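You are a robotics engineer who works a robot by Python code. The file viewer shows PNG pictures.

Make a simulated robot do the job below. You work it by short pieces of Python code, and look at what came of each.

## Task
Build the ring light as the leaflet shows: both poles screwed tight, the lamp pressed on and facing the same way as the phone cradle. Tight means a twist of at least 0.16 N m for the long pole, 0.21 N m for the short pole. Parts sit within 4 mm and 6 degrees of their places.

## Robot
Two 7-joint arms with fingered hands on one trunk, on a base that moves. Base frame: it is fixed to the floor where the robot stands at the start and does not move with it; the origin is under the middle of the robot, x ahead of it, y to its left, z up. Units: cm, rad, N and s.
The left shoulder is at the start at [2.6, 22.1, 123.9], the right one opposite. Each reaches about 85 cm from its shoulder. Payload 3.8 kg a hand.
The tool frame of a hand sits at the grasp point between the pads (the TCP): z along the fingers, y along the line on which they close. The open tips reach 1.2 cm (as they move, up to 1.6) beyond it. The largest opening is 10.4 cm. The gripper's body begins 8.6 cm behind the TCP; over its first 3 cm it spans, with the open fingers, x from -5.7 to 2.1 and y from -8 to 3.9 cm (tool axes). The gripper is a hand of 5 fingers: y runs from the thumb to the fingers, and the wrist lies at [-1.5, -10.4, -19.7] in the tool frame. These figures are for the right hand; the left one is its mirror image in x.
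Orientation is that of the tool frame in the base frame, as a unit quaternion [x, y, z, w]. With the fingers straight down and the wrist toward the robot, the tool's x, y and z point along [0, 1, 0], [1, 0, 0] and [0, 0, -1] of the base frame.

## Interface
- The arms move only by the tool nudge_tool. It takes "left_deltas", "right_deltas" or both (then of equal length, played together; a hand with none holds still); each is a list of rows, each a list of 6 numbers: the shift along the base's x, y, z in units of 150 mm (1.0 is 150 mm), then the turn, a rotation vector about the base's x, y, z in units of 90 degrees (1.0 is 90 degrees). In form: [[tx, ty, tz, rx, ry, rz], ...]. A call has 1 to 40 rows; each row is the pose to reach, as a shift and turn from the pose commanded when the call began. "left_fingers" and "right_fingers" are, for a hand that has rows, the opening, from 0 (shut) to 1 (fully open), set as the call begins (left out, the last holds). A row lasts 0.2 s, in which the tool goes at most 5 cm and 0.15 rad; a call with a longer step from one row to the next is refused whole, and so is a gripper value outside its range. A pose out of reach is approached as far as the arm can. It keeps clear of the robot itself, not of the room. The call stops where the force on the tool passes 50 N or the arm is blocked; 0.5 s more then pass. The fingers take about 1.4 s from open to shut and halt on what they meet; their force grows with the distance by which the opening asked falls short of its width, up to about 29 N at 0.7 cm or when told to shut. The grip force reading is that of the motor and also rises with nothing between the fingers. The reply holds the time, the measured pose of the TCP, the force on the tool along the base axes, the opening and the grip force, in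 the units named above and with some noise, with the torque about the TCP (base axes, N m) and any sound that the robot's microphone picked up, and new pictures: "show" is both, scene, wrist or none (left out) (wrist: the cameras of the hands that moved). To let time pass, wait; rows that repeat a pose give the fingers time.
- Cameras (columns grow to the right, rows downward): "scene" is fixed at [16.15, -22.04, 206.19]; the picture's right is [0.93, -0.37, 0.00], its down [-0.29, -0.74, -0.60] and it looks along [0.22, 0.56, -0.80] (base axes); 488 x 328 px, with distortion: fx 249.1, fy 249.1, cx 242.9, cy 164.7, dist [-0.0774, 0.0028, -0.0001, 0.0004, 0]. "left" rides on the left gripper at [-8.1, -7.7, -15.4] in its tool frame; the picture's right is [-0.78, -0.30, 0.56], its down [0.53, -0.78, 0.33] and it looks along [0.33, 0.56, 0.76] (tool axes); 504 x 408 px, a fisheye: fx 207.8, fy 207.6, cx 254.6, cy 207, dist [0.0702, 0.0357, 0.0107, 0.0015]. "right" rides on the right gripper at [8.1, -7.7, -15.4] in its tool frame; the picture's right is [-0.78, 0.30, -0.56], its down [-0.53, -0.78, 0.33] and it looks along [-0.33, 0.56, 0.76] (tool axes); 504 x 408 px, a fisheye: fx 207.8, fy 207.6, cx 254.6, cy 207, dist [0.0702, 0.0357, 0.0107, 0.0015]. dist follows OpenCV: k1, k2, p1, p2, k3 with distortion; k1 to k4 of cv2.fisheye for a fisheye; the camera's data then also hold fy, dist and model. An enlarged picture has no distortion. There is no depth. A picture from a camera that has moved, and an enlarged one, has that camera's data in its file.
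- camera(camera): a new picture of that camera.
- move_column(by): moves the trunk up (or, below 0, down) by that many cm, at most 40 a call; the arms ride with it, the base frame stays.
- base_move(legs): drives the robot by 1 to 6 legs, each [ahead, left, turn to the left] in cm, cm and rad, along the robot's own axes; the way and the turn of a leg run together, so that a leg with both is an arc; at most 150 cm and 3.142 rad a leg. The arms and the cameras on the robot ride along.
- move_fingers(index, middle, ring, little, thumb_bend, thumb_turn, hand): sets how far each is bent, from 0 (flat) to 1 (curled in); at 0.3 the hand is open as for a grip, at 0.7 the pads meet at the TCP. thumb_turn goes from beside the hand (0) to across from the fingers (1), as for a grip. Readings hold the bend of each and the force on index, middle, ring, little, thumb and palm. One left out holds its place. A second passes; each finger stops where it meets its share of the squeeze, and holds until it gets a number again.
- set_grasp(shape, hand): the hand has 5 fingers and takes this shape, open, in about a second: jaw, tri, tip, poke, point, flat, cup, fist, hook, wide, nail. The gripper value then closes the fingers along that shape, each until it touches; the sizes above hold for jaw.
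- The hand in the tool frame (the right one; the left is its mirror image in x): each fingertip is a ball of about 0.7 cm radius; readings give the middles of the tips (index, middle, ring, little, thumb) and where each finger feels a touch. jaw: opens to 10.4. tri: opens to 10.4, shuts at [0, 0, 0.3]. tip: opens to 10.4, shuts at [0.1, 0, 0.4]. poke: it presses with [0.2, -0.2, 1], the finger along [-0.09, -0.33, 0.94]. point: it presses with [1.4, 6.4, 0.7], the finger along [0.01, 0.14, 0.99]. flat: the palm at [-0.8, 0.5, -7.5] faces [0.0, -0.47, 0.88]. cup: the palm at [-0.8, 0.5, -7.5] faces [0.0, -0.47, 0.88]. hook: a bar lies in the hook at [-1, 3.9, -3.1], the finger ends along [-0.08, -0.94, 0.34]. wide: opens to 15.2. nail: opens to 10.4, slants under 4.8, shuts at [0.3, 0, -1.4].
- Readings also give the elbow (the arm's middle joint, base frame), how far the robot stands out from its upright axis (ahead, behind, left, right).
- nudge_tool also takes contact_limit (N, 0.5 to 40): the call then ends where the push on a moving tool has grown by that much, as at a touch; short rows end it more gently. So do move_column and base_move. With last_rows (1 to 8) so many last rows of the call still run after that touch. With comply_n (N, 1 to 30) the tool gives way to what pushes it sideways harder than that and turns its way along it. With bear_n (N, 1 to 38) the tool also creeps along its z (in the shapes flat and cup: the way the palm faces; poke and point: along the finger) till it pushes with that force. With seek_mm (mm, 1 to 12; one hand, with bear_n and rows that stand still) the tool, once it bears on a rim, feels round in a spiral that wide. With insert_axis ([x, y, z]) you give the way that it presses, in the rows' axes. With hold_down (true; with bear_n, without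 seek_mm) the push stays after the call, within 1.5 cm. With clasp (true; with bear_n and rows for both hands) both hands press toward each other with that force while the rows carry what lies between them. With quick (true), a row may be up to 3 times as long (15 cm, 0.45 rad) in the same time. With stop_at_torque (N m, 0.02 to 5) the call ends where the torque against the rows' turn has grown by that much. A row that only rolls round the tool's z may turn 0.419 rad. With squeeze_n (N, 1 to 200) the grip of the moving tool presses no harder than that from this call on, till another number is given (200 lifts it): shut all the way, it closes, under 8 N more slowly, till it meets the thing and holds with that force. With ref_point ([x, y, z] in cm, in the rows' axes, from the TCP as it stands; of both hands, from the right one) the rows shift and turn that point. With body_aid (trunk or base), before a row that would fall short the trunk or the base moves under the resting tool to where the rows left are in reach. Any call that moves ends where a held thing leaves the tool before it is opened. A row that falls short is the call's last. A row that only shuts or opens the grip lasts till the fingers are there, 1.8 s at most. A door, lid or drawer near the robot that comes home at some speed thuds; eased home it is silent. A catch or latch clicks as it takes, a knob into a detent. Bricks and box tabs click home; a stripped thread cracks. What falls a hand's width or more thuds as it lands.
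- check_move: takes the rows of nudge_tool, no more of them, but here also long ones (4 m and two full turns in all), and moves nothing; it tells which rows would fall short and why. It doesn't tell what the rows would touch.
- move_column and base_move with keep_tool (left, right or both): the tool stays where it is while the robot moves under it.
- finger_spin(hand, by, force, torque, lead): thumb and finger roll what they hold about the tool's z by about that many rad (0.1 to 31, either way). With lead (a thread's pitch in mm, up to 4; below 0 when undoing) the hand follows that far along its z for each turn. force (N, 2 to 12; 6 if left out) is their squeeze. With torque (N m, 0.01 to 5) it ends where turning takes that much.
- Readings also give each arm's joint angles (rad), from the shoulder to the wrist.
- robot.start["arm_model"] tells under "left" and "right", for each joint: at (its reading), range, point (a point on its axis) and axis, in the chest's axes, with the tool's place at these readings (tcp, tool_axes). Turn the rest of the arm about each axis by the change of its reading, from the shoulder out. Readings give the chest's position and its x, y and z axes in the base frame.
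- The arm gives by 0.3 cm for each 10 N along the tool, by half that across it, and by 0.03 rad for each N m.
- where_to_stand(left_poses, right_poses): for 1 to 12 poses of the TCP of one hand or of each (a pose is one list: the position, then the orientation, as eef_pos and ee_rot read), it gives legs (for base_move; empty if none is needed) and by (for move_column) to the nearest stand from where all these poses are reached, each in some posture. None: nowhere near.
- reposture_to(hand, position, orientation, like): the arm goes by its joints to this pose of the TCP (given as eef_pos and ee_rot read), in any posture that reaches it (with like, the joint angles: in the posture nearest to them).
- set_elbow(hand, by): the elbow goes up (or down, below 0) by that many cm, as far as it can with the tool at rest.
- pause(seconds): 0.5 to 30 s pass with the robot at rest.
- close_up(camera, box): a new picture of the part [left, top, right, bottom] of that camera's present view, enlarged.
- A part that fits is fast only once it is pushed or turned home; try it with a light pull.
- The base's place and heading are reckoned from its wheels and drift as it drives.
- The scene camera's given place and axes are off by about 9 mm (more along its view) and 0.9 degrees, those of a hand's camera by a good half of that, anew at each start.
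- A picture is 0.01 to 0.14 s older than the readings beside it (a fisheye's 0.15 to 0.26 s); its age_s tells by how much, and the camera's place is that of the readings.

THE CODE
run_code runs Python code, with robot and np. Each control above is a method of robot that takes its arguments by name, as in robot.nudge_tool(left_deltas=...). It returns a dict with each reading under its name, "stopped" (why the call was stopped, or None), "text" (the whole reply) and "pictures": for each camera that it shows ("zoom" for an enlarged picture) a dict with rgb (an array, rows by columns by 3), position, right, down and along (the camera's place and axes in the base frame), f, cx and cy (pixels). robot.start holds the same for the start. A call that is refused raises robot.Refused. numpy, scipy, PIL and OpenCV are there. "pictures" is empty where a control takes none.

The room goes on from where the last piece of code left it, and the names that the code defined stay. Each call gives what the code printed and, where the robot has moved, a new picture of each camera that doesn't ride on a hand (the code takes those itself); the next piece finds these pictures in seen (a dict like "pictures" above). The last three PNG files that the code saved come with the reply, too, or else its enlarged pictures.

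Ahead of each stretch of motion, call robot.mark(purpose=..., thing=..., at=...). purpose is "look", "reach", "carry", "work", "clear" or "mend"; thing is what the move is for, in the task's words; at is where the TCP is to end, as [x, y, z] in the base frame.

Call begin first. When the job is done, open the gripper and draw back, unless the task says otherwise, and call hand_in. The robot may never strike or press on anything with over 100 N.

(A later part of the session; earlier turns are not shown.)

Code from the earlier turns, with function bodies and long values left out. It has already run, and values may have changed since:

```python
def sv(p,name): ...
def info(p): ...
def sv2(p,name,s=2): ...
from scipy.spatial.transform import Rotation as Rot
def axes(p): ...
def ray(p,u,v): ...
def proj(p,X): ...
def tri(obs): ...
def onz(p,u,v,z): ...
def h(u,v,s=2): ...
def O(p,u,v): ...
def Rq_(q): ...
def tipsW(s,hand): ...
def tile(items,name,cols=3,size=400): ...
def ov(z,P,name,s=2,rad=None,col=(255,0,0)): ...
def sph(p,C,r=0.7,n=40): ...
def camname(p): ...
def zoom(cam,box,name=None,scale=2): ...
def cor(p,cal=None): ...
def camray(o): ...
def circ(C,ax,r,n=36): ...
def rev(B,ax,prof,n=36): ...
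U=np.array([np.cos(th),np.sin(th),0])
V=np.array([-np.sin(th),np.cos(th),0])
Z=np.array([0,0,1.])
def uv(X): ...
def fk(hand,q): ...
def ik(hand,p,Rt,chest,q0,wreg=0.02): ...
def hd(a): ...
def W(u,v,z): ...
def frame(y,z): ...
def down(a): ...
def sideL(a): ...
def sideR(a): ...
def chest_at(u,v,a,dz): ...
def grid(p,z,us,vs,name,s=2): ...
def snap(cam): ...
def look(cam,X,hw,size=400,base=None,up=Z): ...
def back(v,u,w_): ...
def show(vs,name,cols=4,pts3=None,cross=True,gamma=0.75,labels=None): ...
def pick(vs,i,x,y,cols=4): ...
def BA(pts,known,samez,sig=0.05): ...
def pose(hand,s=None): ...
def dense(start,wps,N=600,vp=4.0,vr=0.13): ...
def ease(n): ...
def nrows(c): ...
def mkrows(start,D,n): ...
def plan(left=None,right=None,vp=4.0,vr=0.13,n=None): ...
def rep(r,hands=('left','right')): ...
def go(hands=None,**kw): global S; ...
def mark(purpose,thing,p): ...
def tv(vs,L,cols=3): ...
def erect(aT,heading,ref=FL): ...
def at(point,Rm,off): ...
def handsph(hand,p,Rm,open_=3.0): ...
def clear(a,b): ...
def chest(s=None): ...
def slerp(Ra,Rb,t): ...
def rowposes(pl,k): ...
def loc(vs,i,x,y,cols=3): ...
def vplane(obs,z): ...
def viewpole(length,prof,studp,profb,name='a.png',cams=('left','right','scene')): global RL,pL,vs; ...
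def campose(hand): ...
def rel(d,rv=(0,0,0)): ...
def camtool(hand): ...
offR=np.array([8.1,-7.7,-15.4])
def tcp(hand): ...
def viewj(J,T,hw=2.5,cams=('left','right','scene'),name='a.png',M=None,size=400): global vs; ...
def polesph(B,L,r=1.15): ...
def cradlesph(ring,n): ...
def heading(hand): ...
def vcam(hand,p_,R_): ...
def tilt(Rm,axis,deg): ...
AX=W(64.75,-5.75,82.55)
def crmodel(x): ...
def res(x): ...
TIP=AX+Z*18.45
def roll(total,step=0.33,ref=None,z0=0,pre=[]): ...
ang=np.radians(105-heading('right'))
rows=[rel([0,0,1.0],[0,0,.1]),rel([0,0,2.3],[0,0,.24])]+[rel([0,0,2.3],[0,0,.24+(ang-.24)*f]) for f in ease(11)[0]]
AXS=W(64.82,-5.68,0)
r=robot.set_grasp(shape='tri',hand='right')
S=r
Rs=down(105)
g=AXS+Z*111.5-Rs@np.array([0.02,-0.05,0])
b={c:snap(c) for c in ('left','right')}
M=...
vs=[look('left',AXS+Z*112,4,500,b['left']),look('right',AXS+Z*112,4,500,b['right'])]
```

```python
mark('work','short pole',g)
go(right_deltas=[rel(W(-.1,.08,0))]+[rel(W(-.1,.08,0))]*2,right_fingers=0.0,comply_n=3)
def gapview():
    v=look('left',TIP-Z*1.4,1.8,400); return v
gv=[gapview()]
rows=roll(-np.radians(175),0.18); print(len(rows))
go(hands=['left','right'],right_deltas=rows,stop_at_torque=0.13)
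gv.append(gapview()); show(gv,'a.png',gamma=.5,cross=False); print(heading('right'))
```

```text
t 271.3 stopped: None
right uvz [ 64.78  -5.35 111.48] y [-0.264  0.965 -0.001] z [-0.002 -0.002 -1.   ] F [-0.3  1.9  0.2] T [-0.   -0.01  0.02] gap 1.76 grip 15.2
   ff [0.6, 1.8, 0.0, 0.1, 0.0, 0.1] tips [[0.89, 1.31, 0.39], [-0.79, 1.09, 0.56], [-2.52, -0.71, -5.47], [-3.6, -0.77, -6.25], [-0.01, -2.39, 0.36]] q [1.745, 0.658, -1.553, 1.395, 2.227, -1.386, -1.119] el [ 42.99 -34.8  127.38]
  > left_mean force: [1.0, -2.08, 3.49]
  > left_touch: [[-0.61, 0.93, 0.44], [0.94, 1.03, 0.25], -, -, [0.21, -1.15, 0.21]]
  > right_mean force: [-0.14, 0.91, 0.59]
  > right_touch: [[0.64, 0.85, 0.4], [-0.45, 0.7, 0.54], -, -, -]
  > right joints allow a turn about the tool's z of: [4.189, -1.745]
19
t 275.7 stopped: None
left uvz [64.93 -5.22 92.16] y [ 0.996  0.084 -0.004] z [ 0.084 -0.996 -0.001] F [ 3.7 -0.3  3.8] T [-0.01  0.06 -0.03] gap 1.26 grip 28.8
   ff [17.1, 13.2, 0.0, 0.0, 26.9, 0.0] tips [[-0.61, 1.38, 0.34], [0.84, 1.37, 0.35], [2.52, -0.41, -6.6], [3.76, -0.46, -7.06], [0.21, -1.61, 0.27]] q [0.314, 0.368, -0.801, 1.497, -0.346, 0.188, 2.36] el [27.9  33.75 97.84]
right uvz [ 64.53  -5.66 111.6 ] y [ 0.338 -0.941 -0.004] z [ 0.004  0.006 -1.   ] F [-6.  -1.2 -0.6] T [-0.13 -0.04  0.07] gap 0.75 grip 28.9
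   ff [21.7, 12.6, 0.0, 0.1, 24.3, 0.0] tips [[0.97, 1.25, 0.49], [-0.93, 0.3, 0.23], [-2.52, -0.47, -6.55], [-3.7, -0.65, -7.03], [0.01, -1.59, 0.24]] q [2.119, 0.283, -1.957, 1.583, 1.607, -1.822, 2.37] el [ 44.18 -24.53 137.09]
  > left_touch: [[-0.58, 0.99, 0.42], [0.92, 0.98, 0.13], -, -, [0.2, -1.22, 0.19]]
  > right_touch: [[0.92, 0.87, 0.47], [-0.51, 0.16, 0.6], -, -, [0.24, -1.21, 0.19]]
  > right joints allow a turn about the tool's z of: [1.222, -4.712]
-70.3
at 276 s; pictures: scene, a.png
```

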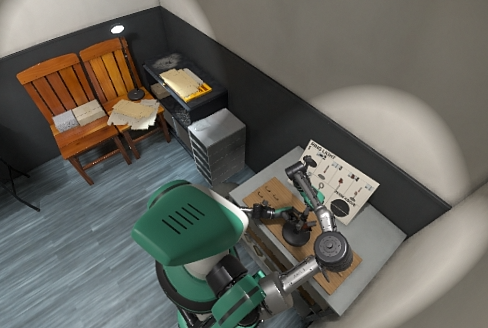

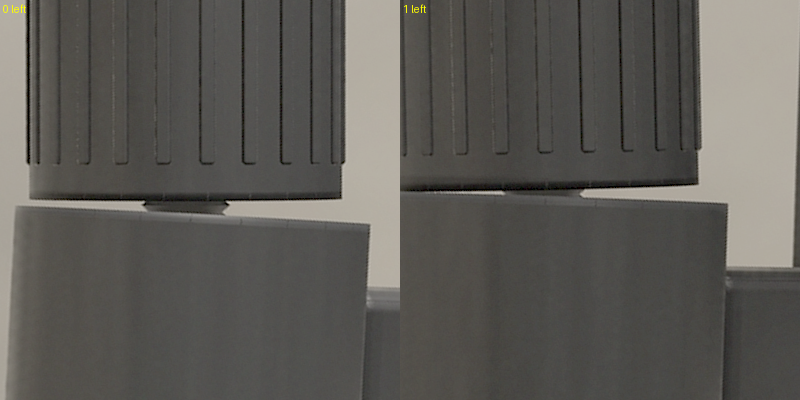

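```python
mark('mend','short pole',pose('right')[0]+W(-.4,-.15,0))
go(hands=['left','right'],right_deltas=[rel(W(-.2,-.07,0)),rel(W(-.4,-.15,0))]+[rel(W(-.4,-.15,0))]*3,comply_n=1.5)
gv.append(gapview()); show(gv,'a.png',gamma=.5,cross=False)
```

```text
t 276.9 stopped: None
left uvz [64.85 -5.22 92.07] y [ 0.996  0.084 -0.004] z [ 0.084 -0.996 -0.001] F [-0.2 -0.7  2.9] T [-0.01  0.02 -0.02] gap 1.26 grip 29.5
   ff [15.7, 12.8, 0.0, 0.0, 27.9, 0.0] tips [[-0.57, 1.33, 0.42], [0.84, 1.37, 0.35], [2.52, -0.41, -6.6], [3.76, -0.46, -7.06], [0.21, -1.61, 0.27]] q [0.312, 0.368, -0.803, 1.499, -0.347, 0.19, 2.358] el [27.66 33.55 97.91]
right uvz [ 64.42  -5.58 111.4 ] y [ 0.338 -0.941 -0.004] z [ 0.006  0.006 -1.   ] F [-3.9 -0.6 -0.8] T [-0.06 -0.13  0.02] gap 0.91 grip 29.1
   ff [19.2, 11.4, 0.0, 0.1, 21.4, 0.0] tips [[0.91, 1.36, 0.49], [-1.0, -0.15, -0.08], [-2.52, -0.47, -6.55], [-3.7, -0.65, -7.03], [-0.11, -1.42, 0.21]] q [2.121, 0.29, -1.955, 1.606, 1.607, -1.822, 2.388] el [ 44.28 -24.87 137.15]
  > left_mean force: [-0.16, -0.78, 2.95]
  > left_touch: [[-0.61, 0.99, 0.4], [0.9, 0.88, 0.18], -, -, [0.16, -1.16, 0.19]]
  > right_mean force: [-2.91, -0.99, 0.19]
  > right_touch: [[0.74, 1.03, 0.52], [-0.61, 0.01, -0.16], -, -, [0.01, -0.97, 0.17]]
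  > right joints allow a turn about the tool's z of: [1.047, -4.887]
at 277 s; pictures: scene, a.png
```

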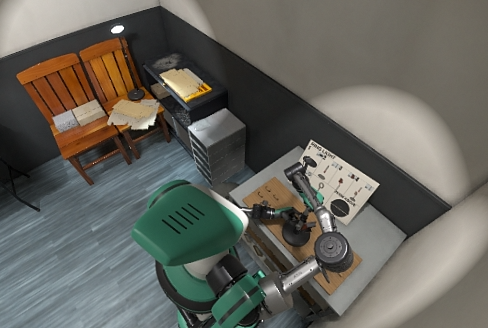

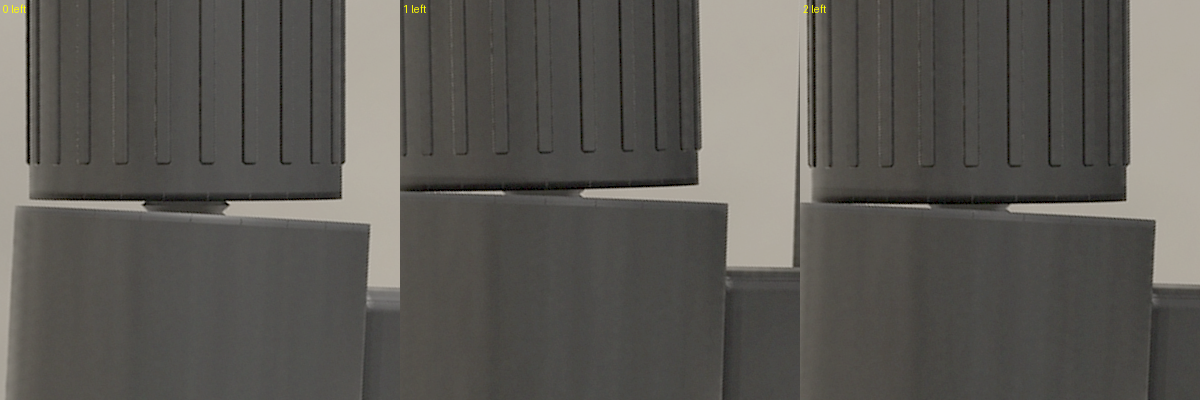

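```python
mark('work','short pole',g)
pR,RR=pose('right'); d=W(64.85,-5.55,111.45)-pR; print(uv(d))
ang=np.radians(105-heading('right'))
rows=[[0]*6,rel(d)]+[rel(d,[0,0,ang*f]) for f in ease(10)[0]]
go(right_deltas=rows,right_fingers=0.42)
def poleInRight(zt,name='a.png'):
    global vs
    b=snap('right'); c=cor(b); pR,RR=pose('right'); p_=np.array(b['position'])-RR@offR
    T=p_.copy(); T[2]=zt
    vs=[look('right',T,2,500,b),look('left',T-Z*2,3,500)]; show(vs,name,gamma=.6); return p_,RR
p_,RR=poleInRight(114.35); print(uv(p_))
```

```text
[0.43 0.03 0.05]
t 281.1 stopped: None
right uvz [ 64.84  -5.54 111.53] y [-0.264  0.964  0.005] z [-0.004  0.004 -1.   ] F [ 0.4 -0.3 -0.9] T [-0.02 -0.   -0.02] gap 4.41 grip 0.0
   ff [0.0, 0.0, 0.0, 0.0, 0.0, 0.1] tips [[0.89, 2.88, 0.38], [-0.85, 2.83, 0.46], [-2.55, -0.68, -5.57], [-3.68, -0.79, -6.18], [0.0, -2.94, 0.25]] q [1.798, 0.665, -1.62, 1.396, 2.283, -1.363, -1.145] el [ 42.69 -34.99 128.45]
  > left_touch: [[-0.74, 0.93, 0.38], [0.84, 0.95, 0.19], -, -, [0.21, -1.27, 0.2]]
  > right joints allow a turn about the tool's z of: [4.189, -1.745]
[ 65.04  -5.71 111.6 ]
at 281 s; pictures: scene, a.png
```

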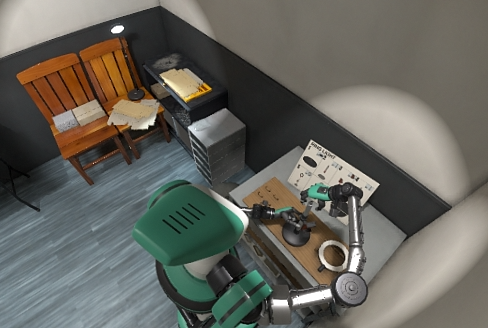

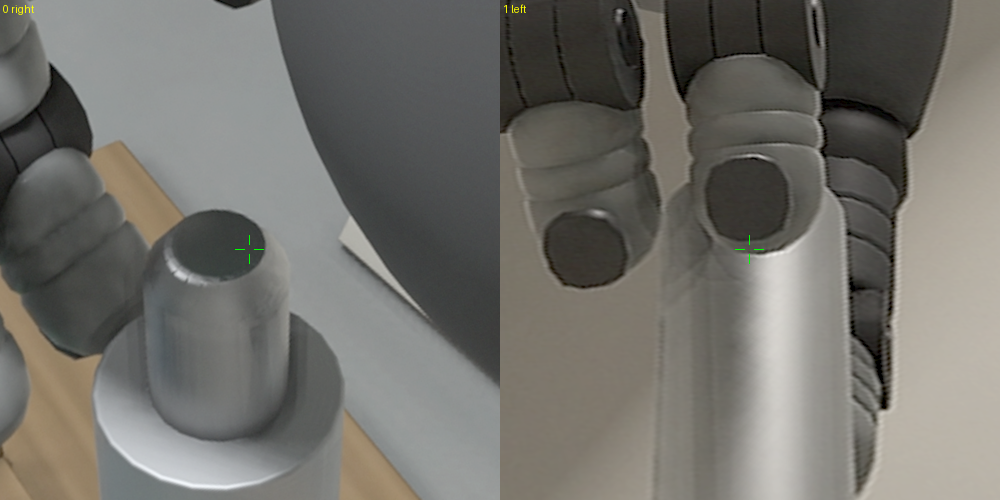

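```python
v=vs[0]
def axis_from_edges(v,xl,xr,y,rad):
    o,d1=ray(v,xl,y); _,d2=ray(v,xr,y); a=d1[:2]/np.linalg.norm(d1[:2]); b_=d2[:2]/np.linalg.norm(d2[:2])
    half=np.arccos(a@b_)/2; m=(a+b_)/np.linalg.norm(a+b_); return np.r_[o[:2]+m*rad/np.sin(half),0]
for X in (onz(v,215,245,p_[2]+2.85),axis_from_edges(v,93,344,385,1.1),axis_from_edges(v,143,290,300,.6)):
    X=X.copy(); X[2]=p_[2]; print((RR.T@(X-p_)).round(2),uv(X))
print(tv(vs,[(0,215,245)]*1+[(1,757,140)],2))
print(vplane([loc(vs,0,218,385,2),loc(vs,1,755,350,2)],111.5)[0]@np.c_[U,V])
```

```text
[0.22 0.17 0.  ] [ 64.79  -5.6  111.6 ]
[-0.01  0.38  0.  ] [ 64.95  -5.35 111.6 ]
[0.22 0.16 0.  ] [ 64.78  -5.62 111.6 ]
(array([ 63.64422717,  13.85155246, 113.99484168]), [0.19, 0.19])
[64.84406497 -5.51211665]
at 281 s; pictures: none, as the robot has not moved
```

```python
d=RR@np.array([0.18,0.16,0])
go(right_deltas=[rel(d)],right_fingers=0.3)
go(hands=['left','right'],right_deltas=[[0]*6],right_fingers=0.0,squeeze_n=20)
def center(hand):
    t=np.array([x for x in S[hand+'_touch'] if x is not None and not isinstance(x,str)],float)
    return t
print(S['right_touch'])
```

```text
t 281.8 stopped: None
right uvz [ 64.65  -5.44 111.42] y [-0.262  0.965  0.005] z [-0.004  0.004 -1.   ] F [-0.   0.6  0.4] T [-0.03 -0.04 -0.02] gap 3.43 grip 4.2
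   ff [0.1, 0.1, 0.1, 0.1, 0.1, 0.0] tips [[0.92, 2.32, 0.41], [-0.89, 2.25, 0.41], [-2.55, -0.68, -5.57], [-3.6, -0.85, -6.19], [-0.05, -2.4, 0.26]] q [1.798, 0.668, -1.62, 1.408, 2.279, -1.358, -1.136] el [ 42.9  -35.26 128.09]
  > left_touch: [[-0.72, 0.9, 0.45], [0.92, 0.97, 0.24], -, -, [0.28, -1.26, 0.24]]
  > right joints allow a turn about the tool's z of: [4.189, -1.745]
t 283.4 stopped: None
left uvz [64.85 -5.25 92.06] y [ 0.997  0.078 -0.007] z [ 0.078 -0.997 -0.003] F [-2.2 -0.7  2.4] T [-0.   -0.01 -0.05] gap 1.27 grip 28.8
   ff [15.4, 12.9, 0.0, 0.1, 29.2, 0.0] tips [[-0.78, 1.32, 0.37], [1.11, 1.44, 0.3], [2.52, -0.41, -6.6], [3.76, -0.46, -7.06], [0.21, -1.61, 0.27]] q [0.318, 0.375, -0.81, 1.508, -0.346, 0.182, 2.363] el [27.66 33.67 97.54]
right uvz [ 64.65  -5.44 111.39] y [-0.262  0.965  0.005] z [-0.004  0.004 -1.   ] F [ 1.8 -0.6 -0.2] T [ 0.05 -0.01  0.02] gap 1.25 grip 14.0
   ff [5.8, 6.2, 0.0, 0.0, 12.9, 0.0] tips [[0.89, 1.23, 0.39], [-0.91, 1.28, 0.42], [-2.56, -0.68, -5.98], [-3.51, -0.85, -6.58], [-0.01, -1.58, 0.3]] q [1.798, 0.668, -1.62, 1.41, 2.279, -1.358, -1.136] el [ 42.9  -35.26 128.09]
  > left_mean force: [-0.55, -0.86, 1.25]
  > left_touch: [[-0.82, 0.96, 0.4], [1.09, 1.0, 0.2], -, -, [0.21, -1.17, 0.16]]
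  > right_mean force: [-0.19, 0.3, 0.1]
  > right_touch: [[0.58, 0.78, 0.36], [-0.75, 0.98, 0.37], -, -, [-0.09, -1.15, 0.32]]
  > right joints allow a turn about the tool's z of: [4.189, -1.745]
[[0.58, 0.78, 0.36], [-0.75, 0.98, 0.37], None, None, [-0.09, -1.15, 0.32]]
at 283 s; pictures: scene
```

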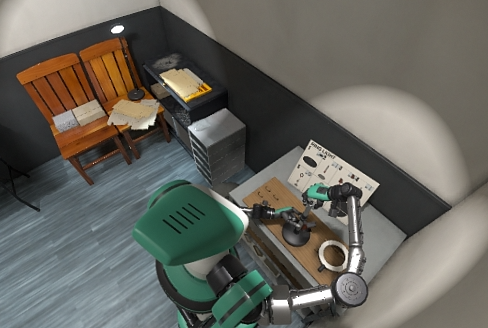

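```python
RR=pose('right')[1]
go(hands=['left','right'],right_deltas=roll(-np.radians(175),0.18),stop_at_torque=0.12,ref_point=(RR@np.array([-.02,-.05,0])).tolist())
gv=[gv[-1],gapview()]; show(gv,'a.png',gamma=.5,cross=False); print(heading('right'))
```

```text
t 287.5 stopped: None
left uvz [64.92 -5.33 92.15] y [ 0.997  0.082 -0.003] z [ 0.082 -0.997  0.004] F [-2.4 -2.2  3.9] T [-0.02 -0.04 -0.04] gap 1.28 grip 28.8
   ff [14.9, 12.8, 0.0, 0.0, 29.2, 0.0] tips [[-0.71, 1.29, 0.38], [1.11, 1.44, 0.3], [2.52, -0.41, -6.6], [3.76, -0.46, -7.06], [0.21, -1.61, 0.27]] q [0.311, 0.368, -0.801, 1.506, -0.354, 0.187, 2.363] el [27.43 33.55 97.75]
right uvz [ 64.68  -5.42 111.48] y [ 0.348 -0.938  0.005] z [ 0.01  -0.002 -1.   ] F [ 3.2  3.7 -0.3] T [-0.01 -0.03  0.06] gap 1.14 grip 19.7
   ff [9.1, 8.3, 0.1, 0.0, 18.4, 0.1] tips [[0.95, 1.11, 0.43], [-0.91, 1.28, 0.42], [-2.51, -0.43, -6.55], [-3.66, -0.49, -7.14], [0.21, -1.55, 0.22]] q [2.164, 0.269, -2.002, 1.597, 1.642, -1.785, 2.37] el [ 43.68 -24.65 137.77]
  > left_touch: [[-0.68, 0.91, 0.36], [1.07, 1.06, 0.17], -, -, [0.27, -1.23, 0.23]]
  > right_touch: [[0.69, 0.81, 0.36], [-0.67, 0.9, 0.36], -, -, [0.1, -1.11, 0.29]]
  > right joints allow a turn about the tool's z of: [1.222, -4.712]
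-69.7
at 288 s; pictures: scene, a.png
```

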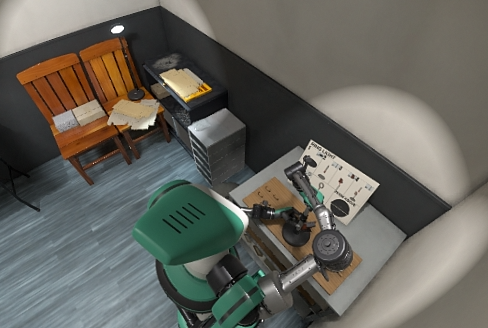

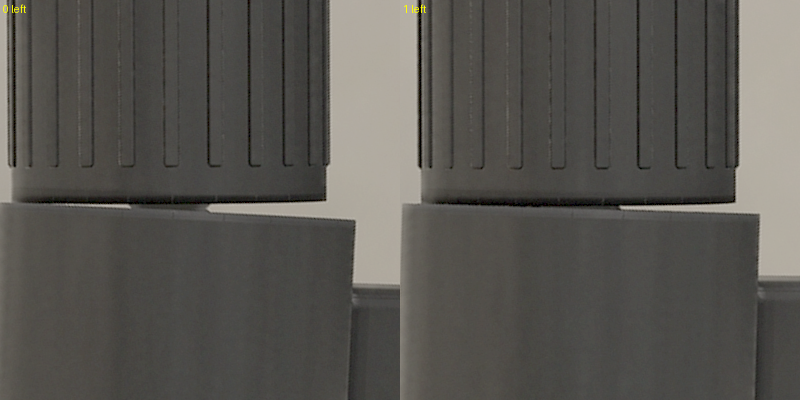

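```python
def cradle_view(name='b.png'):
    C=AX+Z*19+hd(-120)*3
    show([look('scene',C,7,500),look('left',C,7,500)],name,gamma=.6,cross=False,pts3=np.array([AX+Z*(17+z)+hd(-120)*5.15+hd(-30)*t for z in (5.7,-1.9) for t in np.linspace(-2.6,2.6,14)]))
RR=pose('right')[1]; ang=np.radians(175)
go(right_deltas=[[0]*6]+[rel([0,0,0],[0,0,ang*f]) for f in ease(10)[0]],right_fingers=0.33,ref_point=(RR@np.array([-.02,-.05,0])).tolist())
go(right_deltas=[[0]*6],right_fingers=0.0,squeeze_n=200)
cradle_view()
```

```text
t 291.3 stopped: None
right uvz [ 64.63  -5.43 111.5 ] y [-0.268  0.963  0.004] z [-0.008  0.002 -1.   ] F [-1.   0.1  0.9] T [ 0.01 -0.01 -0.02] gap 3.42 grip 0.0
   ff [0.1, 0.1, 0.0, 0.0, 0.1, 0.0] tips [[0.89, 2.52, 0.31], [-0.74, 2.38, 0.34], [-2.44, -0.78, -5.44], [-3.59, -0.77, -6.28], [0.05, -2.46, 0.42]] q [1.805, 0.661, -1.634, 1.401, 2.288, -1.36, -1.141] el [ 42.81 -34.65 128.61]
  > left_touch: [[-0.97, 0.89, 0.42], [0.81, 0.93, 0.18], -, -, [0.13, -1.29, 0.21]]
  > right joints allow a turn about the tool's z of: [4.189, -1.745]
t 292.8 stopped: None
right uvz [ 64.58  -5.62 111.46] y [-0.262  0.965  0.002] z [-0.008  0.    -1.   ] F [-1.3 -0.6 -0.1] T [0.07 0.06 0.05] gap 1.21 grip 28.8
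   ff [13.6, 10.6, 0.0, 0.1, 24.4, 0.0] tips [[0.76, 1.14, 0.44], [-1.19, 1.15, 0.23], [-2.47, -0.66, -6.0], [-3.58, -0.81, -6.58], [-0.01, -1.44, 0.19]] q [1.805, 0.663, -1.634, 1.403, 2.288, -1.36, -1.138] el [ 42.73 -34.93 128.45]
  > left_mean force: [0.12, -0.92, -0.36]
  > left_touch: [[-1.0, 0.86, 0.42], [0.87, 0.92, 0.15], -, -, [0.01, -1.16, 0.16]]
  > right_mean force: [-0.45, 0.28, 0.26]
  > right_touch: [[0.45, 0.83, 0.39], [-0.89, 0.83, 0.37], -, -, [-0.12, -1.1, 0.2]]
  > right joints allow a turn about the tool's z of: [4.189, -1.745]
at 293 s; pictures: scene, b.png
```

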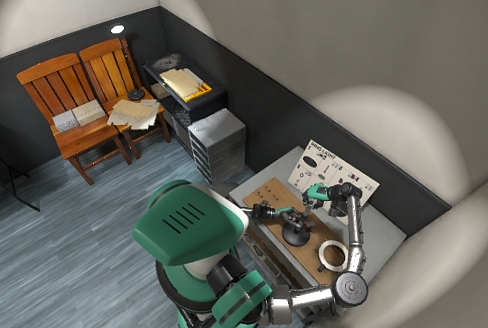

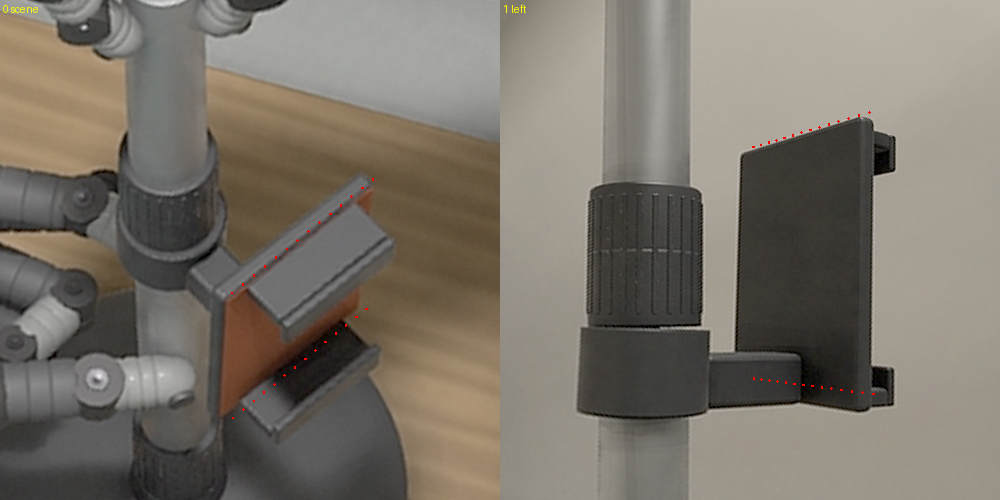

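```python
RR=pose('right')[1]
go(hands=['left','right'],right_deltas=roll(-np.radians(150),0.1),stop_at_torque=0.13,ref_point=(RR@np.array([-.15,-.04,0])).tolist())
gv=[gv[-1],gapview()]; show(gv,'a.png',gamma=.5,cross=False); print(heading('right')); cradle_view()
```

```text
t 298.8 stopped: None
left uvz [65.08 -5.31 91.9 ] y [ 0.996  0.084 -0.006] z [ 0.084 -0.996 -0.003] F [ 2.4  0.7 -1.6] T [ 0.02  0.04 -0.04] gap 1.14 grip 28.9
   ff [19.6, 11.2, 0.0, 0.0, 27.6, 0.0] tips [[-1.03, 1.23, 0.48], [0.7, 1.42, 0.42], [2.52, -0.41, -6.6], [3.76, -0.46, -7.06], [-0.08, -1.56, 0.24]] q [0.316, 0.372, -0.805, 1.503, -0.342, 0.185, 2.354] el [27.88 33.47 97.55]
right uvz [ 64.91  -5.71 111.58] y [ 0.707 -0.707  0.004] z [ 0.008  0.002 -1.   ] F [-4.5 -1.7 -0.4] T [-0.1   0.02 -0.01] gap 1.0 grip 29.4
   ff [18.2, 9.7, 0.0, 0.0, 27.5, 0.1] tips [[0.47, 1.43, 0.45], [-0.87, 1.0, 0.32], [-2.5, -0.4, -6.6], [-3.68, -0.44, -6.98], [0.01, -1.57, 0.2]] q [2.234, 0.387, -2.03, 1.794, 1.499, -1.573, 2.07] el [ 42.06 -28.07 138.82]
  > left_touch: [[-1.08, 0.9, 0.4], [0.73, 0.85, 0.21], -, -, [-0.07, -1.11, 0.19]]
  > right_touch: [[0.41, 0.99, 0.43], [-0.47, 0.61, 0.69], -, -, [0.09, -1.07, 0.29]]
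  > right joints allow a turn about the tool's z of: [1.571, -4.363]
-45.0
at 299 s; pictures: scene, a.png, b.png
```

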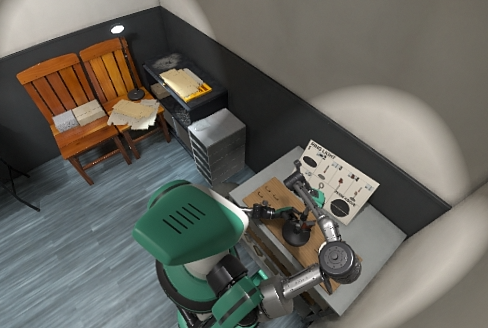

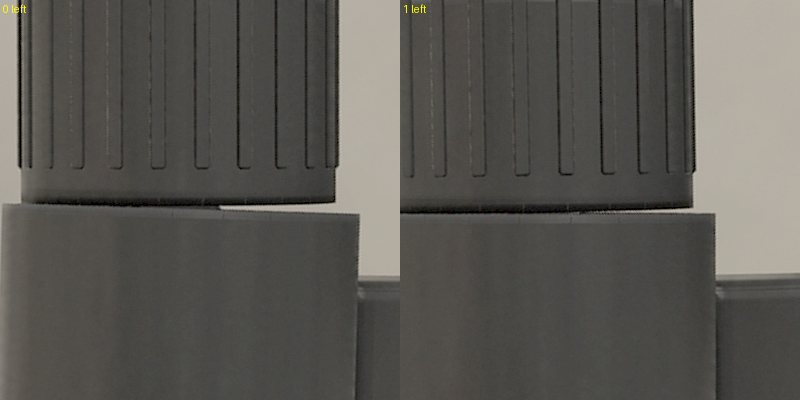

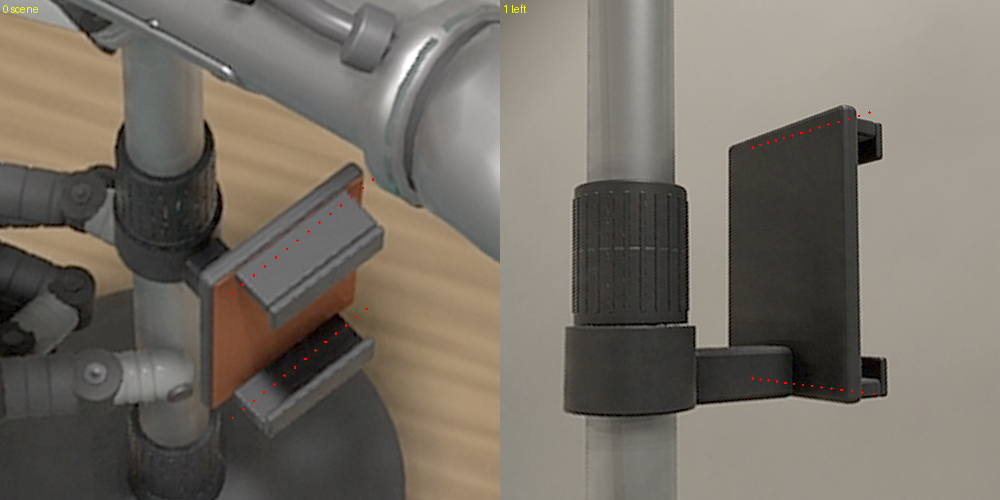

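```python
RR=pose('right')[1]; ang=np.radians(150); d=down(105)@np.array([-.15,0,0])
go(right_deltas=[[0]*6]+[rel(d*f,[0,0,ang*f]) for f in ease(9)[0]],right_fingers=0.33,ref_point=(RR@np.array([-.15,-.04,0])).tolist())
go(right_deltas=[[0]*6],right_fingers=0.0)
tt=np.array([S['right_touch'][i] for i in (0,1,4)],float); tp=np.array(S['right_fingertips'])[[0,1,4]]
print((tp[0,0]+tp[1,0])/2,tp[2,0])
if abs(tp[0,1]-tp[1,1])<0.35:
    RR=pose('right')[1]
    go(hands=['left','right'],right_deltas=roll(-np.radians(150),0.1),stop_at_torque=0.13,ref_point=(RR@np.array([0.0,-.04,0])).tolist())
    gv=[gv[-1],gapview()]; show(gv,'a.png',gamma=.5,cross=False); print(heading('right')); cradle_view()
```

```text
t 302.6 stopped: None
right uvz [ 64.76  -5.54 111.48] y [-0.27   0.963  0.006] z [-0.006  0.004 -1.   ] F [ 0.1 -0.  -0.1] T [ 0.   -0.02  0.01] gap 3.58 grip 0.0
   ff [0.0, 0.0, 0.1, 0.0, 0.0, 0.0] tips [[0.85, 2.41, 0.42], [-0.87, 2.51, 0.46], [-2.56, -0.7, -5.6], [-3.74, -0.78, -6.2], [-0.02, -2.54, 0.26]] q [1.778, 0.661, -1.606, 1.396, 2.271, -1.367, -1.145] el [ 43.01 -34.91 128.07]
  > left_touch: [[-1.0, 0.9, 0.34], [0.81, 0.86, 0.17], -, -, [-0.11, -1.24, 0.23]]
  > right joints allow a turn about the tool's z of: [4.189, -1.745]
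t 304.3 stopped: None
right uvz [ 64.78  -5.53 111.46] y [-0.264  0.965  0.004] z [-0.008  0.002 -1.   ] F [-0.1  0.6  0.9] T [ 0.08 -0.01 -0.03] gap 1.45 grip 22.5
   ff [10.0, 10.0, 0.0, 0.0, 18.5, 0.1] tips [[0.85, 1.35, 0.39], [-0.79, 1.27, 0.34], [-2.45, -0.75, -6.14], [-3.66, -0.8, -6.62], [0.17, -1.57, 0.25]] q [1.778, 0.661, -1.607, 1.396, 2.269, -1.365, -1.141] el [ 43.01 -34.91 128.07]
  > left_mean force: [-0.87, -0.49, -3.56]
  > left_touch: [[-0.95, 0.95, 0.44], [0.74, 0.93, 0.22], -, -, [-0.14, -1.22, 0.21]]
  > right_mean force: [-0.07, 0.22, -0.02]
  > right_touch: [[0.65, 0.99, 0.4], [-0.54, 0.95, 0.56], -, -, [0.01, -1.0, 0.24]]
  > right joints allow a turn about the tool's z of: [4.189, -1.745]
0.02999999999999997 0.17
t 310.4 stopped: None
left uvz [64.91 -5.29 91.77] y [ 0.997  0.083 -0.005] z [ 0.083 -0.997 -0.002] F [ 2.6  1.2 -3.1] T [ 0.05  0.03 -0.07] gap 1.16 grip 29.0
   ff [19.1, 10.9, 0.0, 0.0, 27.2, 0.1] tips [[-1.03, 1.23, 0.48], [0.88, 1.35, 0.3], [2.52, -0.41, -6.6], [3.76, -0.46, -7.06], [-0.1, -1.55, 0.36]] q [0.311, 0.367, -0.799, 1.499, -0.361, 0.19, 2.367] el [27.79 33.22 97.44]
right uvz [ 64.73  -5.49 111.46] y [ 0.711 -0.703  0.003] z [ 0.006  0.001 -1.   ] F [-3.1 -0.7  0.5] T [-0.1  -0.02  0.08] gap 1.21 grip 29.7
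   ff [16.0, 19.9, 0.0, 0.0, 28.3, 0.1] tips [[0.99, 1.25, 0.31], [-0.64, 1.23, 0.2], [-2.49, -0.57, -6.52], [-3.66, -0.42, -6.98], [0.28, -1.6, 0.17]] q [2.243, 0.384, -2.042, 1.799, 1.508, -1.56, 2.073] el [ 41.9  -27.72 139.58]
  > left_touch: [[-0.9, 0.87, 0.39], [0.76, 0.86, 0.19], -, -, [-0.08, -1.17, 0.16]]
  > right_touch: [[0.68, 0.87, 0.31], [-0.18, 0.98, 0.82], -, -, [0.24, -1.07, 0.22]]
  > right joints allow a turn about the tool's z of: [1.571, -4.363]
-44.7
at 310 s; pictures: scene, a.png, b.png
```

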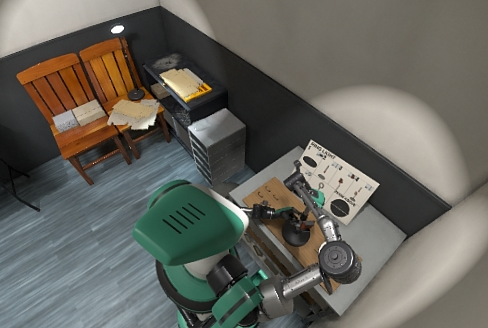

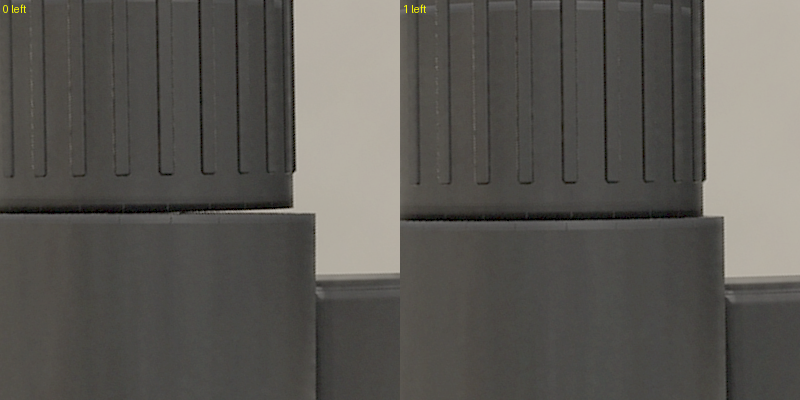

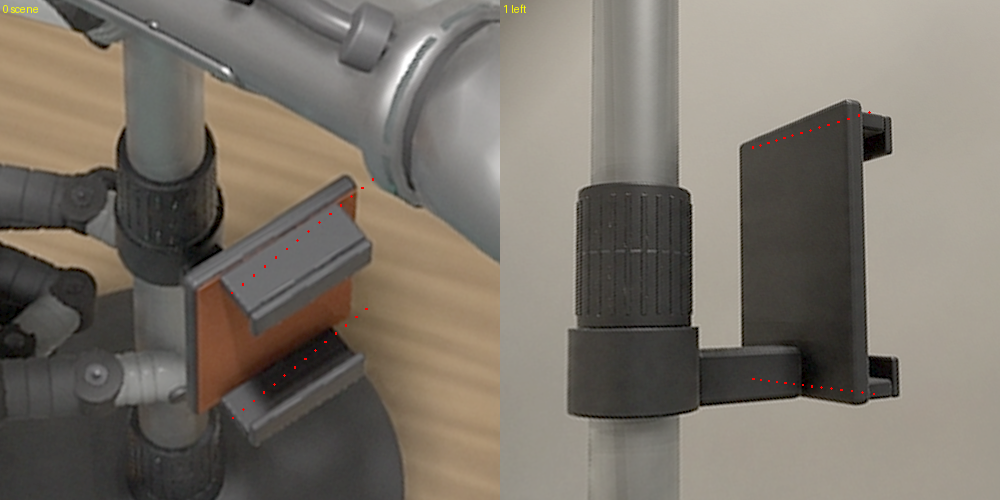

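```python
RR=pose('right')[1]
go(hands=['left','right'],right_deltas=[rel(W(-.05,0,0),[0,0,-.04*i]) for i in range(1,19)],stop_at_torque=0.22,ref_point=(RR@np.array([0.1,-.06,0])).tolist())
gv=[gv[-1],gapview()]; show(gv,'a.png',gamma=.5,cross=False); print(heading('right')); cradle_view()
```

```text
t 314.4 stopped: None
left uvz [64.96 -5.31 91.93] y [ 0.997  0.083 -0.005] z [ 0.083 -0.997 -0.002] F [ 3.1 -0.5 -2.7] T [-0.01  0.01 -0.08] gap 1.16 grip 29.1
   ff [19.9, 11.2, 0.1, 0.0, 26.9, 0.1] tips [[-1.03, 1.23, 0.48], [0.88, 1.35, 0.3], [2.52, -0.41, -6.6], [3.76, -0.46, -7.06], [-0.1, -1.55, 0.36]] q [0.314, 0.367, -0.801, 1.499, -0.36, 0.188, 2.368] el [27.74 33.23 97.45]
right uvz [ 64.54  -5.33 111.49] y [ 0.072 -0.997  0.009] z [ 0.003 -0.008 -1.   ] F [-4.4  2.3  0. ] T [-0.1   0.11  0.02] gap 1.12 grip 29.0
   ff [14.5, 16.6, 0.0, 0.0, 25.7, 0.1] tips [[1.12, 1.42, 0.36], [-0.88, 0.98, 0.22], [-2.49, -0.57, -6.52], [-3.66, -0.42, -6.98], [0.31, -1.49, 0.21]] q [2.164, 0.168, -2.061, 1.436, 1.81, -1.859, 2.545] el [ 44.1  -21.85 137.83]
  > left_touch: [[-1.0, 0.84, 0.43], [0.74, 0.91, 0.23], -, -, [-0.11, -1.22, 0.24]]
  > right_touch: [[1.01, 1.04, 0.39], [-0.46, 0.57, 0.7], -, -, [0.43, -1.01, 0.25]]
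  > right joints allow a turn about the tool's z of: [0.873, -5.061]
-85.9
at 314 s; pictures: scene, a.png, b.png
```

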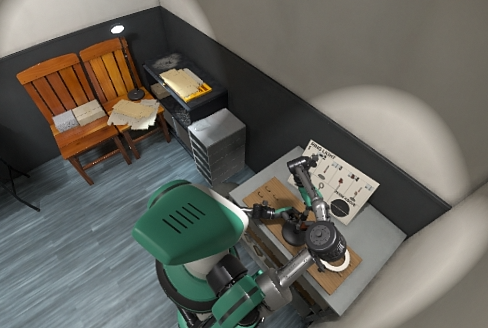

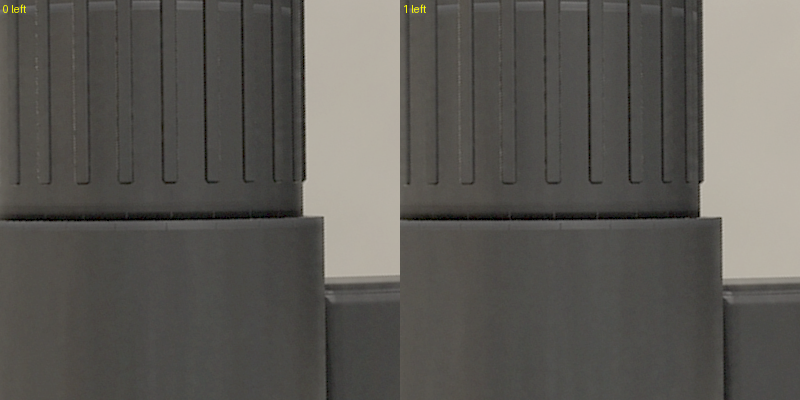

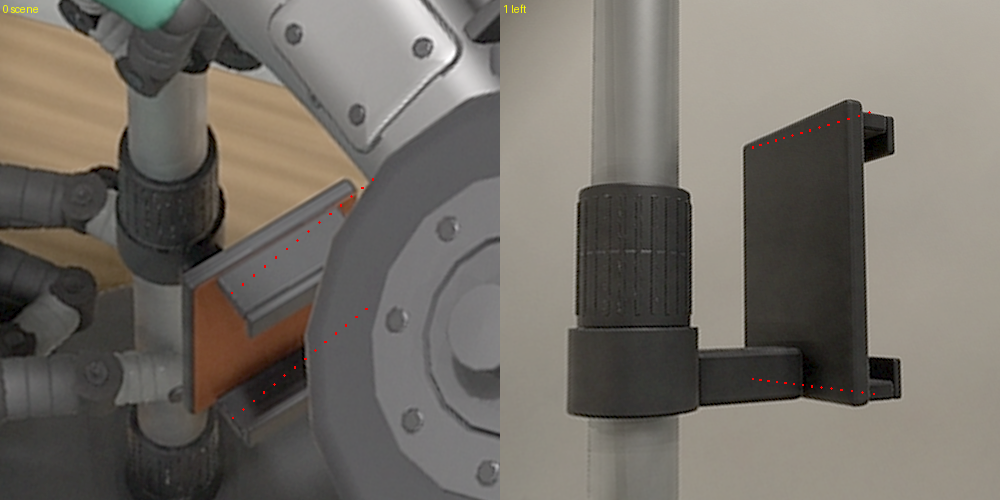

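```python
v_prev=look('left',TIP-Z*2.2+W(.15,.15,0),2.0,900); show([v_prev],'a.png',gamma=.5,cross=False)
```

```text
at 314 s; pictures: a.png
```

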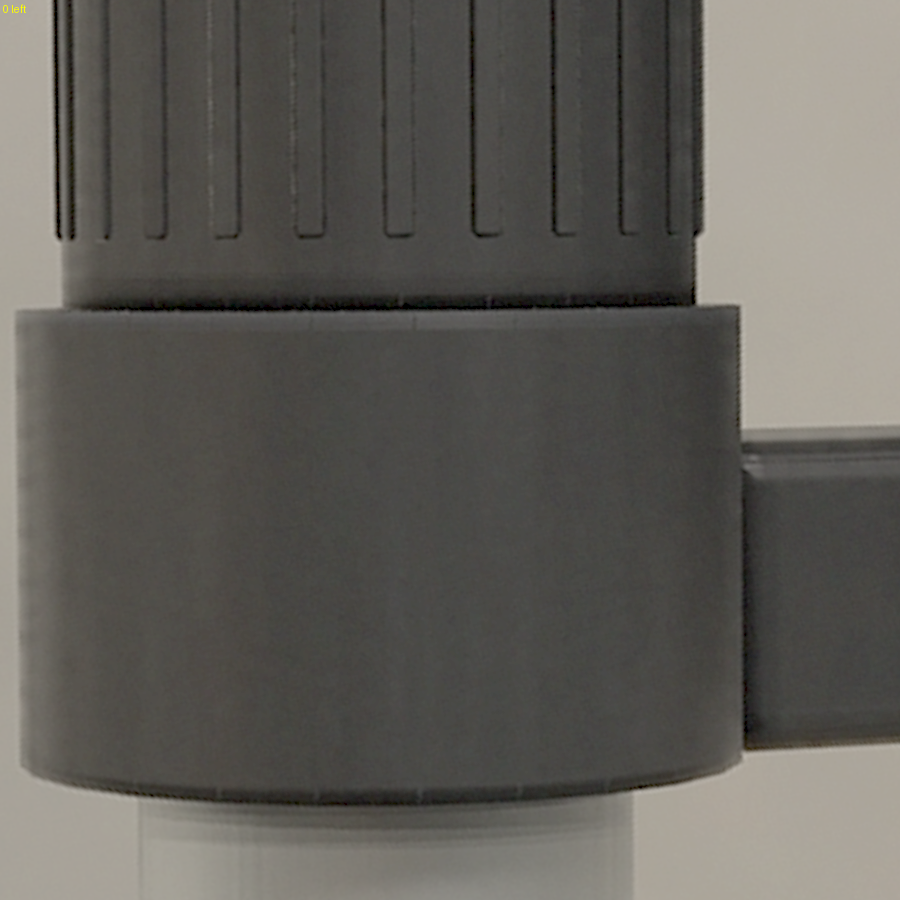

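```python
def Rz(a): return Rot.from_euler('z',a).as_matrix()
r1=down(105.3)@np.array([0,-.04,0]); r2=down(-44.7)@np.array([.1,-.06,0])
off=(r1-Rz(-np.radians(150))@r1)+(r2-Rz(-.72)@r2)+W(-.05,0,0); print(uv(off))
ang=np.radians(100-heading('right'))
go(right_deltas=[[0]*6]+[rel(-off*f,[0,0,ang*f]) for f in ease(11)[0]],right_fingers=0.33)
go(right_deltas=[[0]*6],right_fingers=0.0)
tp=np.array(S['right_fingertips'])[[0,1,4]]
if abs(tp[0,1]-tp[1,1])<0.35:
    RR=pose('right')[1]
    go(hands=['left','right'],right_deltas=[rel([0,0,0],[0,0,-.06*i]) for i in range(1,41)],stop_at_torque=0.26,ref_point=(RR@np.array([0.08,-.04,0])).tolist())
    gv=[gv[-1],gapview()]; show(gv,'a.png',gamma=.5,cross=False); print(heading('right')); cradle_view()
```

```text
[-0.08 -0.02  0.  ]
t 318.6 stopped: None
right uvz [ 64.63  -5.38 111.45] y [-0.173  0.985  0.002] z [ 0.     0.002 -1.   ] F [-0.4 -0.1 -0.1] T [0.02 0.   0.01] gap 3.52 grip 0.1
   ff [0.1, 0.0, 0.0, 0.0, 0.1, 0.0] tips [[0.91, 2.4, 0.31], [-0.83, 2.52, 0.24], [-2.48, -0.71, -5.45], [-3.68, -0.77, -6.23], [-0.05, -2.53, 0.4]] q [1.817, 0.696, -1.651, 1.454, 2.265, -1.283, -1.054] el [ 42.38 -35.82 128.75]
  > left_touch: [[-1.03, 0.93, 0.38], [0.78, 0.87, 0.28], -, -, [-0.12, -1.16, 0.21]]
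  > right joints allow a turn about the tool's z of: [4.189, -1.745]
t 319.9 stopped: None
right uvz [ 64.78  -5.35 111.62] y [-0.169  0.986  0.   ] z [ 0.  0. -1.] F [-0.1 -0.2  0.3] T [-0.01  0.03 -0.01] gap 1.66 grip 20.4
   ff [6.1, 4.9, 0.0, 0.0, 11.9, 0.0] tips [[0.76, 1.41, 0.38], [-0.91, 1.4, 0.31], [-2.55, -0.72, -5.7], [-3.57, -0.75, -6.34], [0.01, -1.49, 0.34]] q [1.819, 0.696, -1.651, 1.457, 2.265, -1.283, -1.047] el [ 42.38 -35.82 128.75]
  > left_mean force: [-1.0, -0.49, -3.15]
  > left_touch: [[-1.0, 0.92, 0.38], [0.77, 0.98, 0.19], -, -, [-0.1, -1.18, 0.16]]
  > right_mean force: [-0.22, 0.08, 0.09]
  > right_touch: [[0.61, 0.98, 0.46], [-0.55, 0.9, 0.26], -, -, [0.01, -0.99, 0.3]]
  > right joints allow a turn about the tool's z of: [4.189, -1.745]
t 325.0 stopped: stopped in row 14 (right hand): the torque grew by the amount asked; the commanded pose is now the measured one
left uvz [64.97 -5.28 91.91] y [ 0.997  0.08  -0.008] z [ 0.08  -0.997 -0.002] F [ 0.7  1.8 -3. ] T [ 0.01  0.05 -0.11] gap 1.19 grip 29.1
   ff [20.4, 11.5, 0.0, 0.0, 30.1, 0.0] tips [[-1.03, 1.23, 0.48], [0.88, 1.35, 0.3], [2.52, -0.41, -6.6], [3.76, -0.46, -7.06], [-0.1, -1.55, 0.36]] q [0.316, 0.377, -0.805, 1.515, -0.365, 0.178, 2.379] el [27.61 33.74 97.46]
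right uvz [ 64.81  -5.36 111.6 ] y [0.563 0.827 0.008] z [ 0.002  0.008 -1.   ] F [-0.4  0.7  0.9] T [ 0.07 -0.01  0.26] gap 1.32 grip 28.8
   ff [23.3, 14.6, 0.1, 0.0, 26.3, 0.0] tips [[0.73, 1.43, 0.42], [-0.91, 1.4, 0.31], [-2.52, -0.37, -6.57], [-3.71, -0.54, -7.11], [-0.06, -1.42, 0.27]] q [2.065, 0.855, -1.885, 1.836, 1.887, -0.867, -0.059] el [ 38.1  -39.58 131.95]
  > left_touch: [[-1.01, 1.03, 0.4], [0.8, 1.0, 0.2], -, -, [-0.11, -1.11, 0.19]]
  > right_touch: [[0.53, 1.14, 0.43], [-0.49, 1.07, 0.56], -, -, [-0.13, -1.01, 0.25]]
  > right joints allow a turn about the tool's z of: [3.316, -2.618]
  > stopped in row 14 (right hand): the torque grew by the amount asked; the commanded pose is now the measured one
55.8
at 325 s; pictures: scene, a.png, b.png
```

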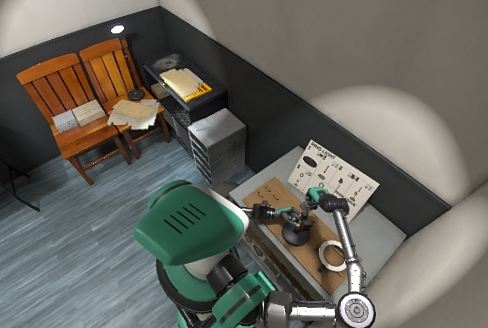

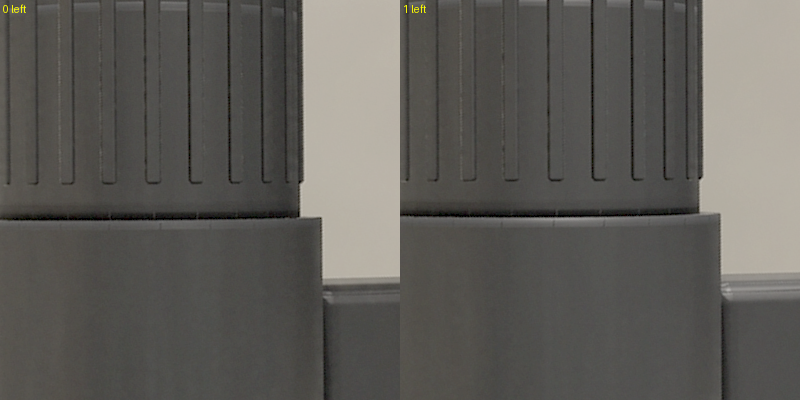

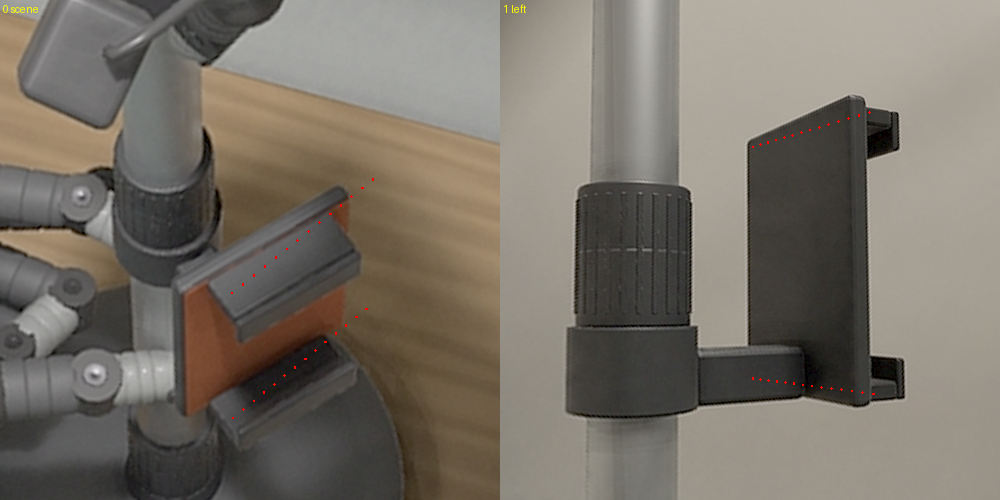

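```python
RR=pose('right')[1]
go(hands=['left','right'],right_deltas=[rel([0,0,0],[0,0,-.025*i]) for i in range(1,9)],stop_at_torque=0.09,ref_point=(RR@np.array([0.0,.03,0])).tolist())
gv=[gv[-1],gapview()]; show(gv,'a.png',gamma=.5,cross=False); print(heading('right'))
```

```text
t 327.2 stopped: None
left uvz [64.89 -5.34 91.95] y [ 0.997  0.082 -0.002] z [ 0.082 -0.997 -0.   ] F [-3.9  4.7  1.2] T [ 0.02  0.02 -0.05] gap 1.2 grip 28.8
   ff [16.9, 10.3, 0.0, 0.1, 29.2, 0.0] tips [[-1.03, 1.23, 0.48], [0.88, 1.35, 0.3], [2.52, -0.41, -6.6], [3.76, -0.46, -7.06], [-0.1, -1.55, 0.36]] q [0.312, 0.379, -0.803, 1.518, -0.365, 0.18, 2.379] el [27.61 33.85 97.38]
right uvz [ 64.79  -5.55 111.5 ] y [0.721 0.692 0.009] z [ 0.002  0.011 -1.   ] F [ 3.  -4.9  1.9] T [ 0.03 -0.09 -0.05] gap 1.22 grip 29.1
   ff [23.2, 0.3, 0.0, 0.0, 23.3, 0.0] tips [[0.36, 1.64, 0.42], [-0.96, 0.38, 0.01], [-2.52, -0.37, -6.57], [-3.71, -0.54, -7.11], [0.45, -1.24, 0.17]] q [2.129, 0.855, -1.943, 1.906, 1.714, -0.85, 0.279] el [ 37.52 -39.81 133.4 ]
  > left_touch: [[-1.07, 0.88, 0.28], [0.82, 1.0, 0.24], -, -, [-0.14, -1.15, 0.02]]
  > right_touch: [[0.5, 1.43, 0.39], -, -, -, [0.58, -0.81, 0.14]]
  > right joints allow a turn about the tool's z of: [3.142, -2.793]
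43.8
at 327 s; pictures: scene, a.png
```

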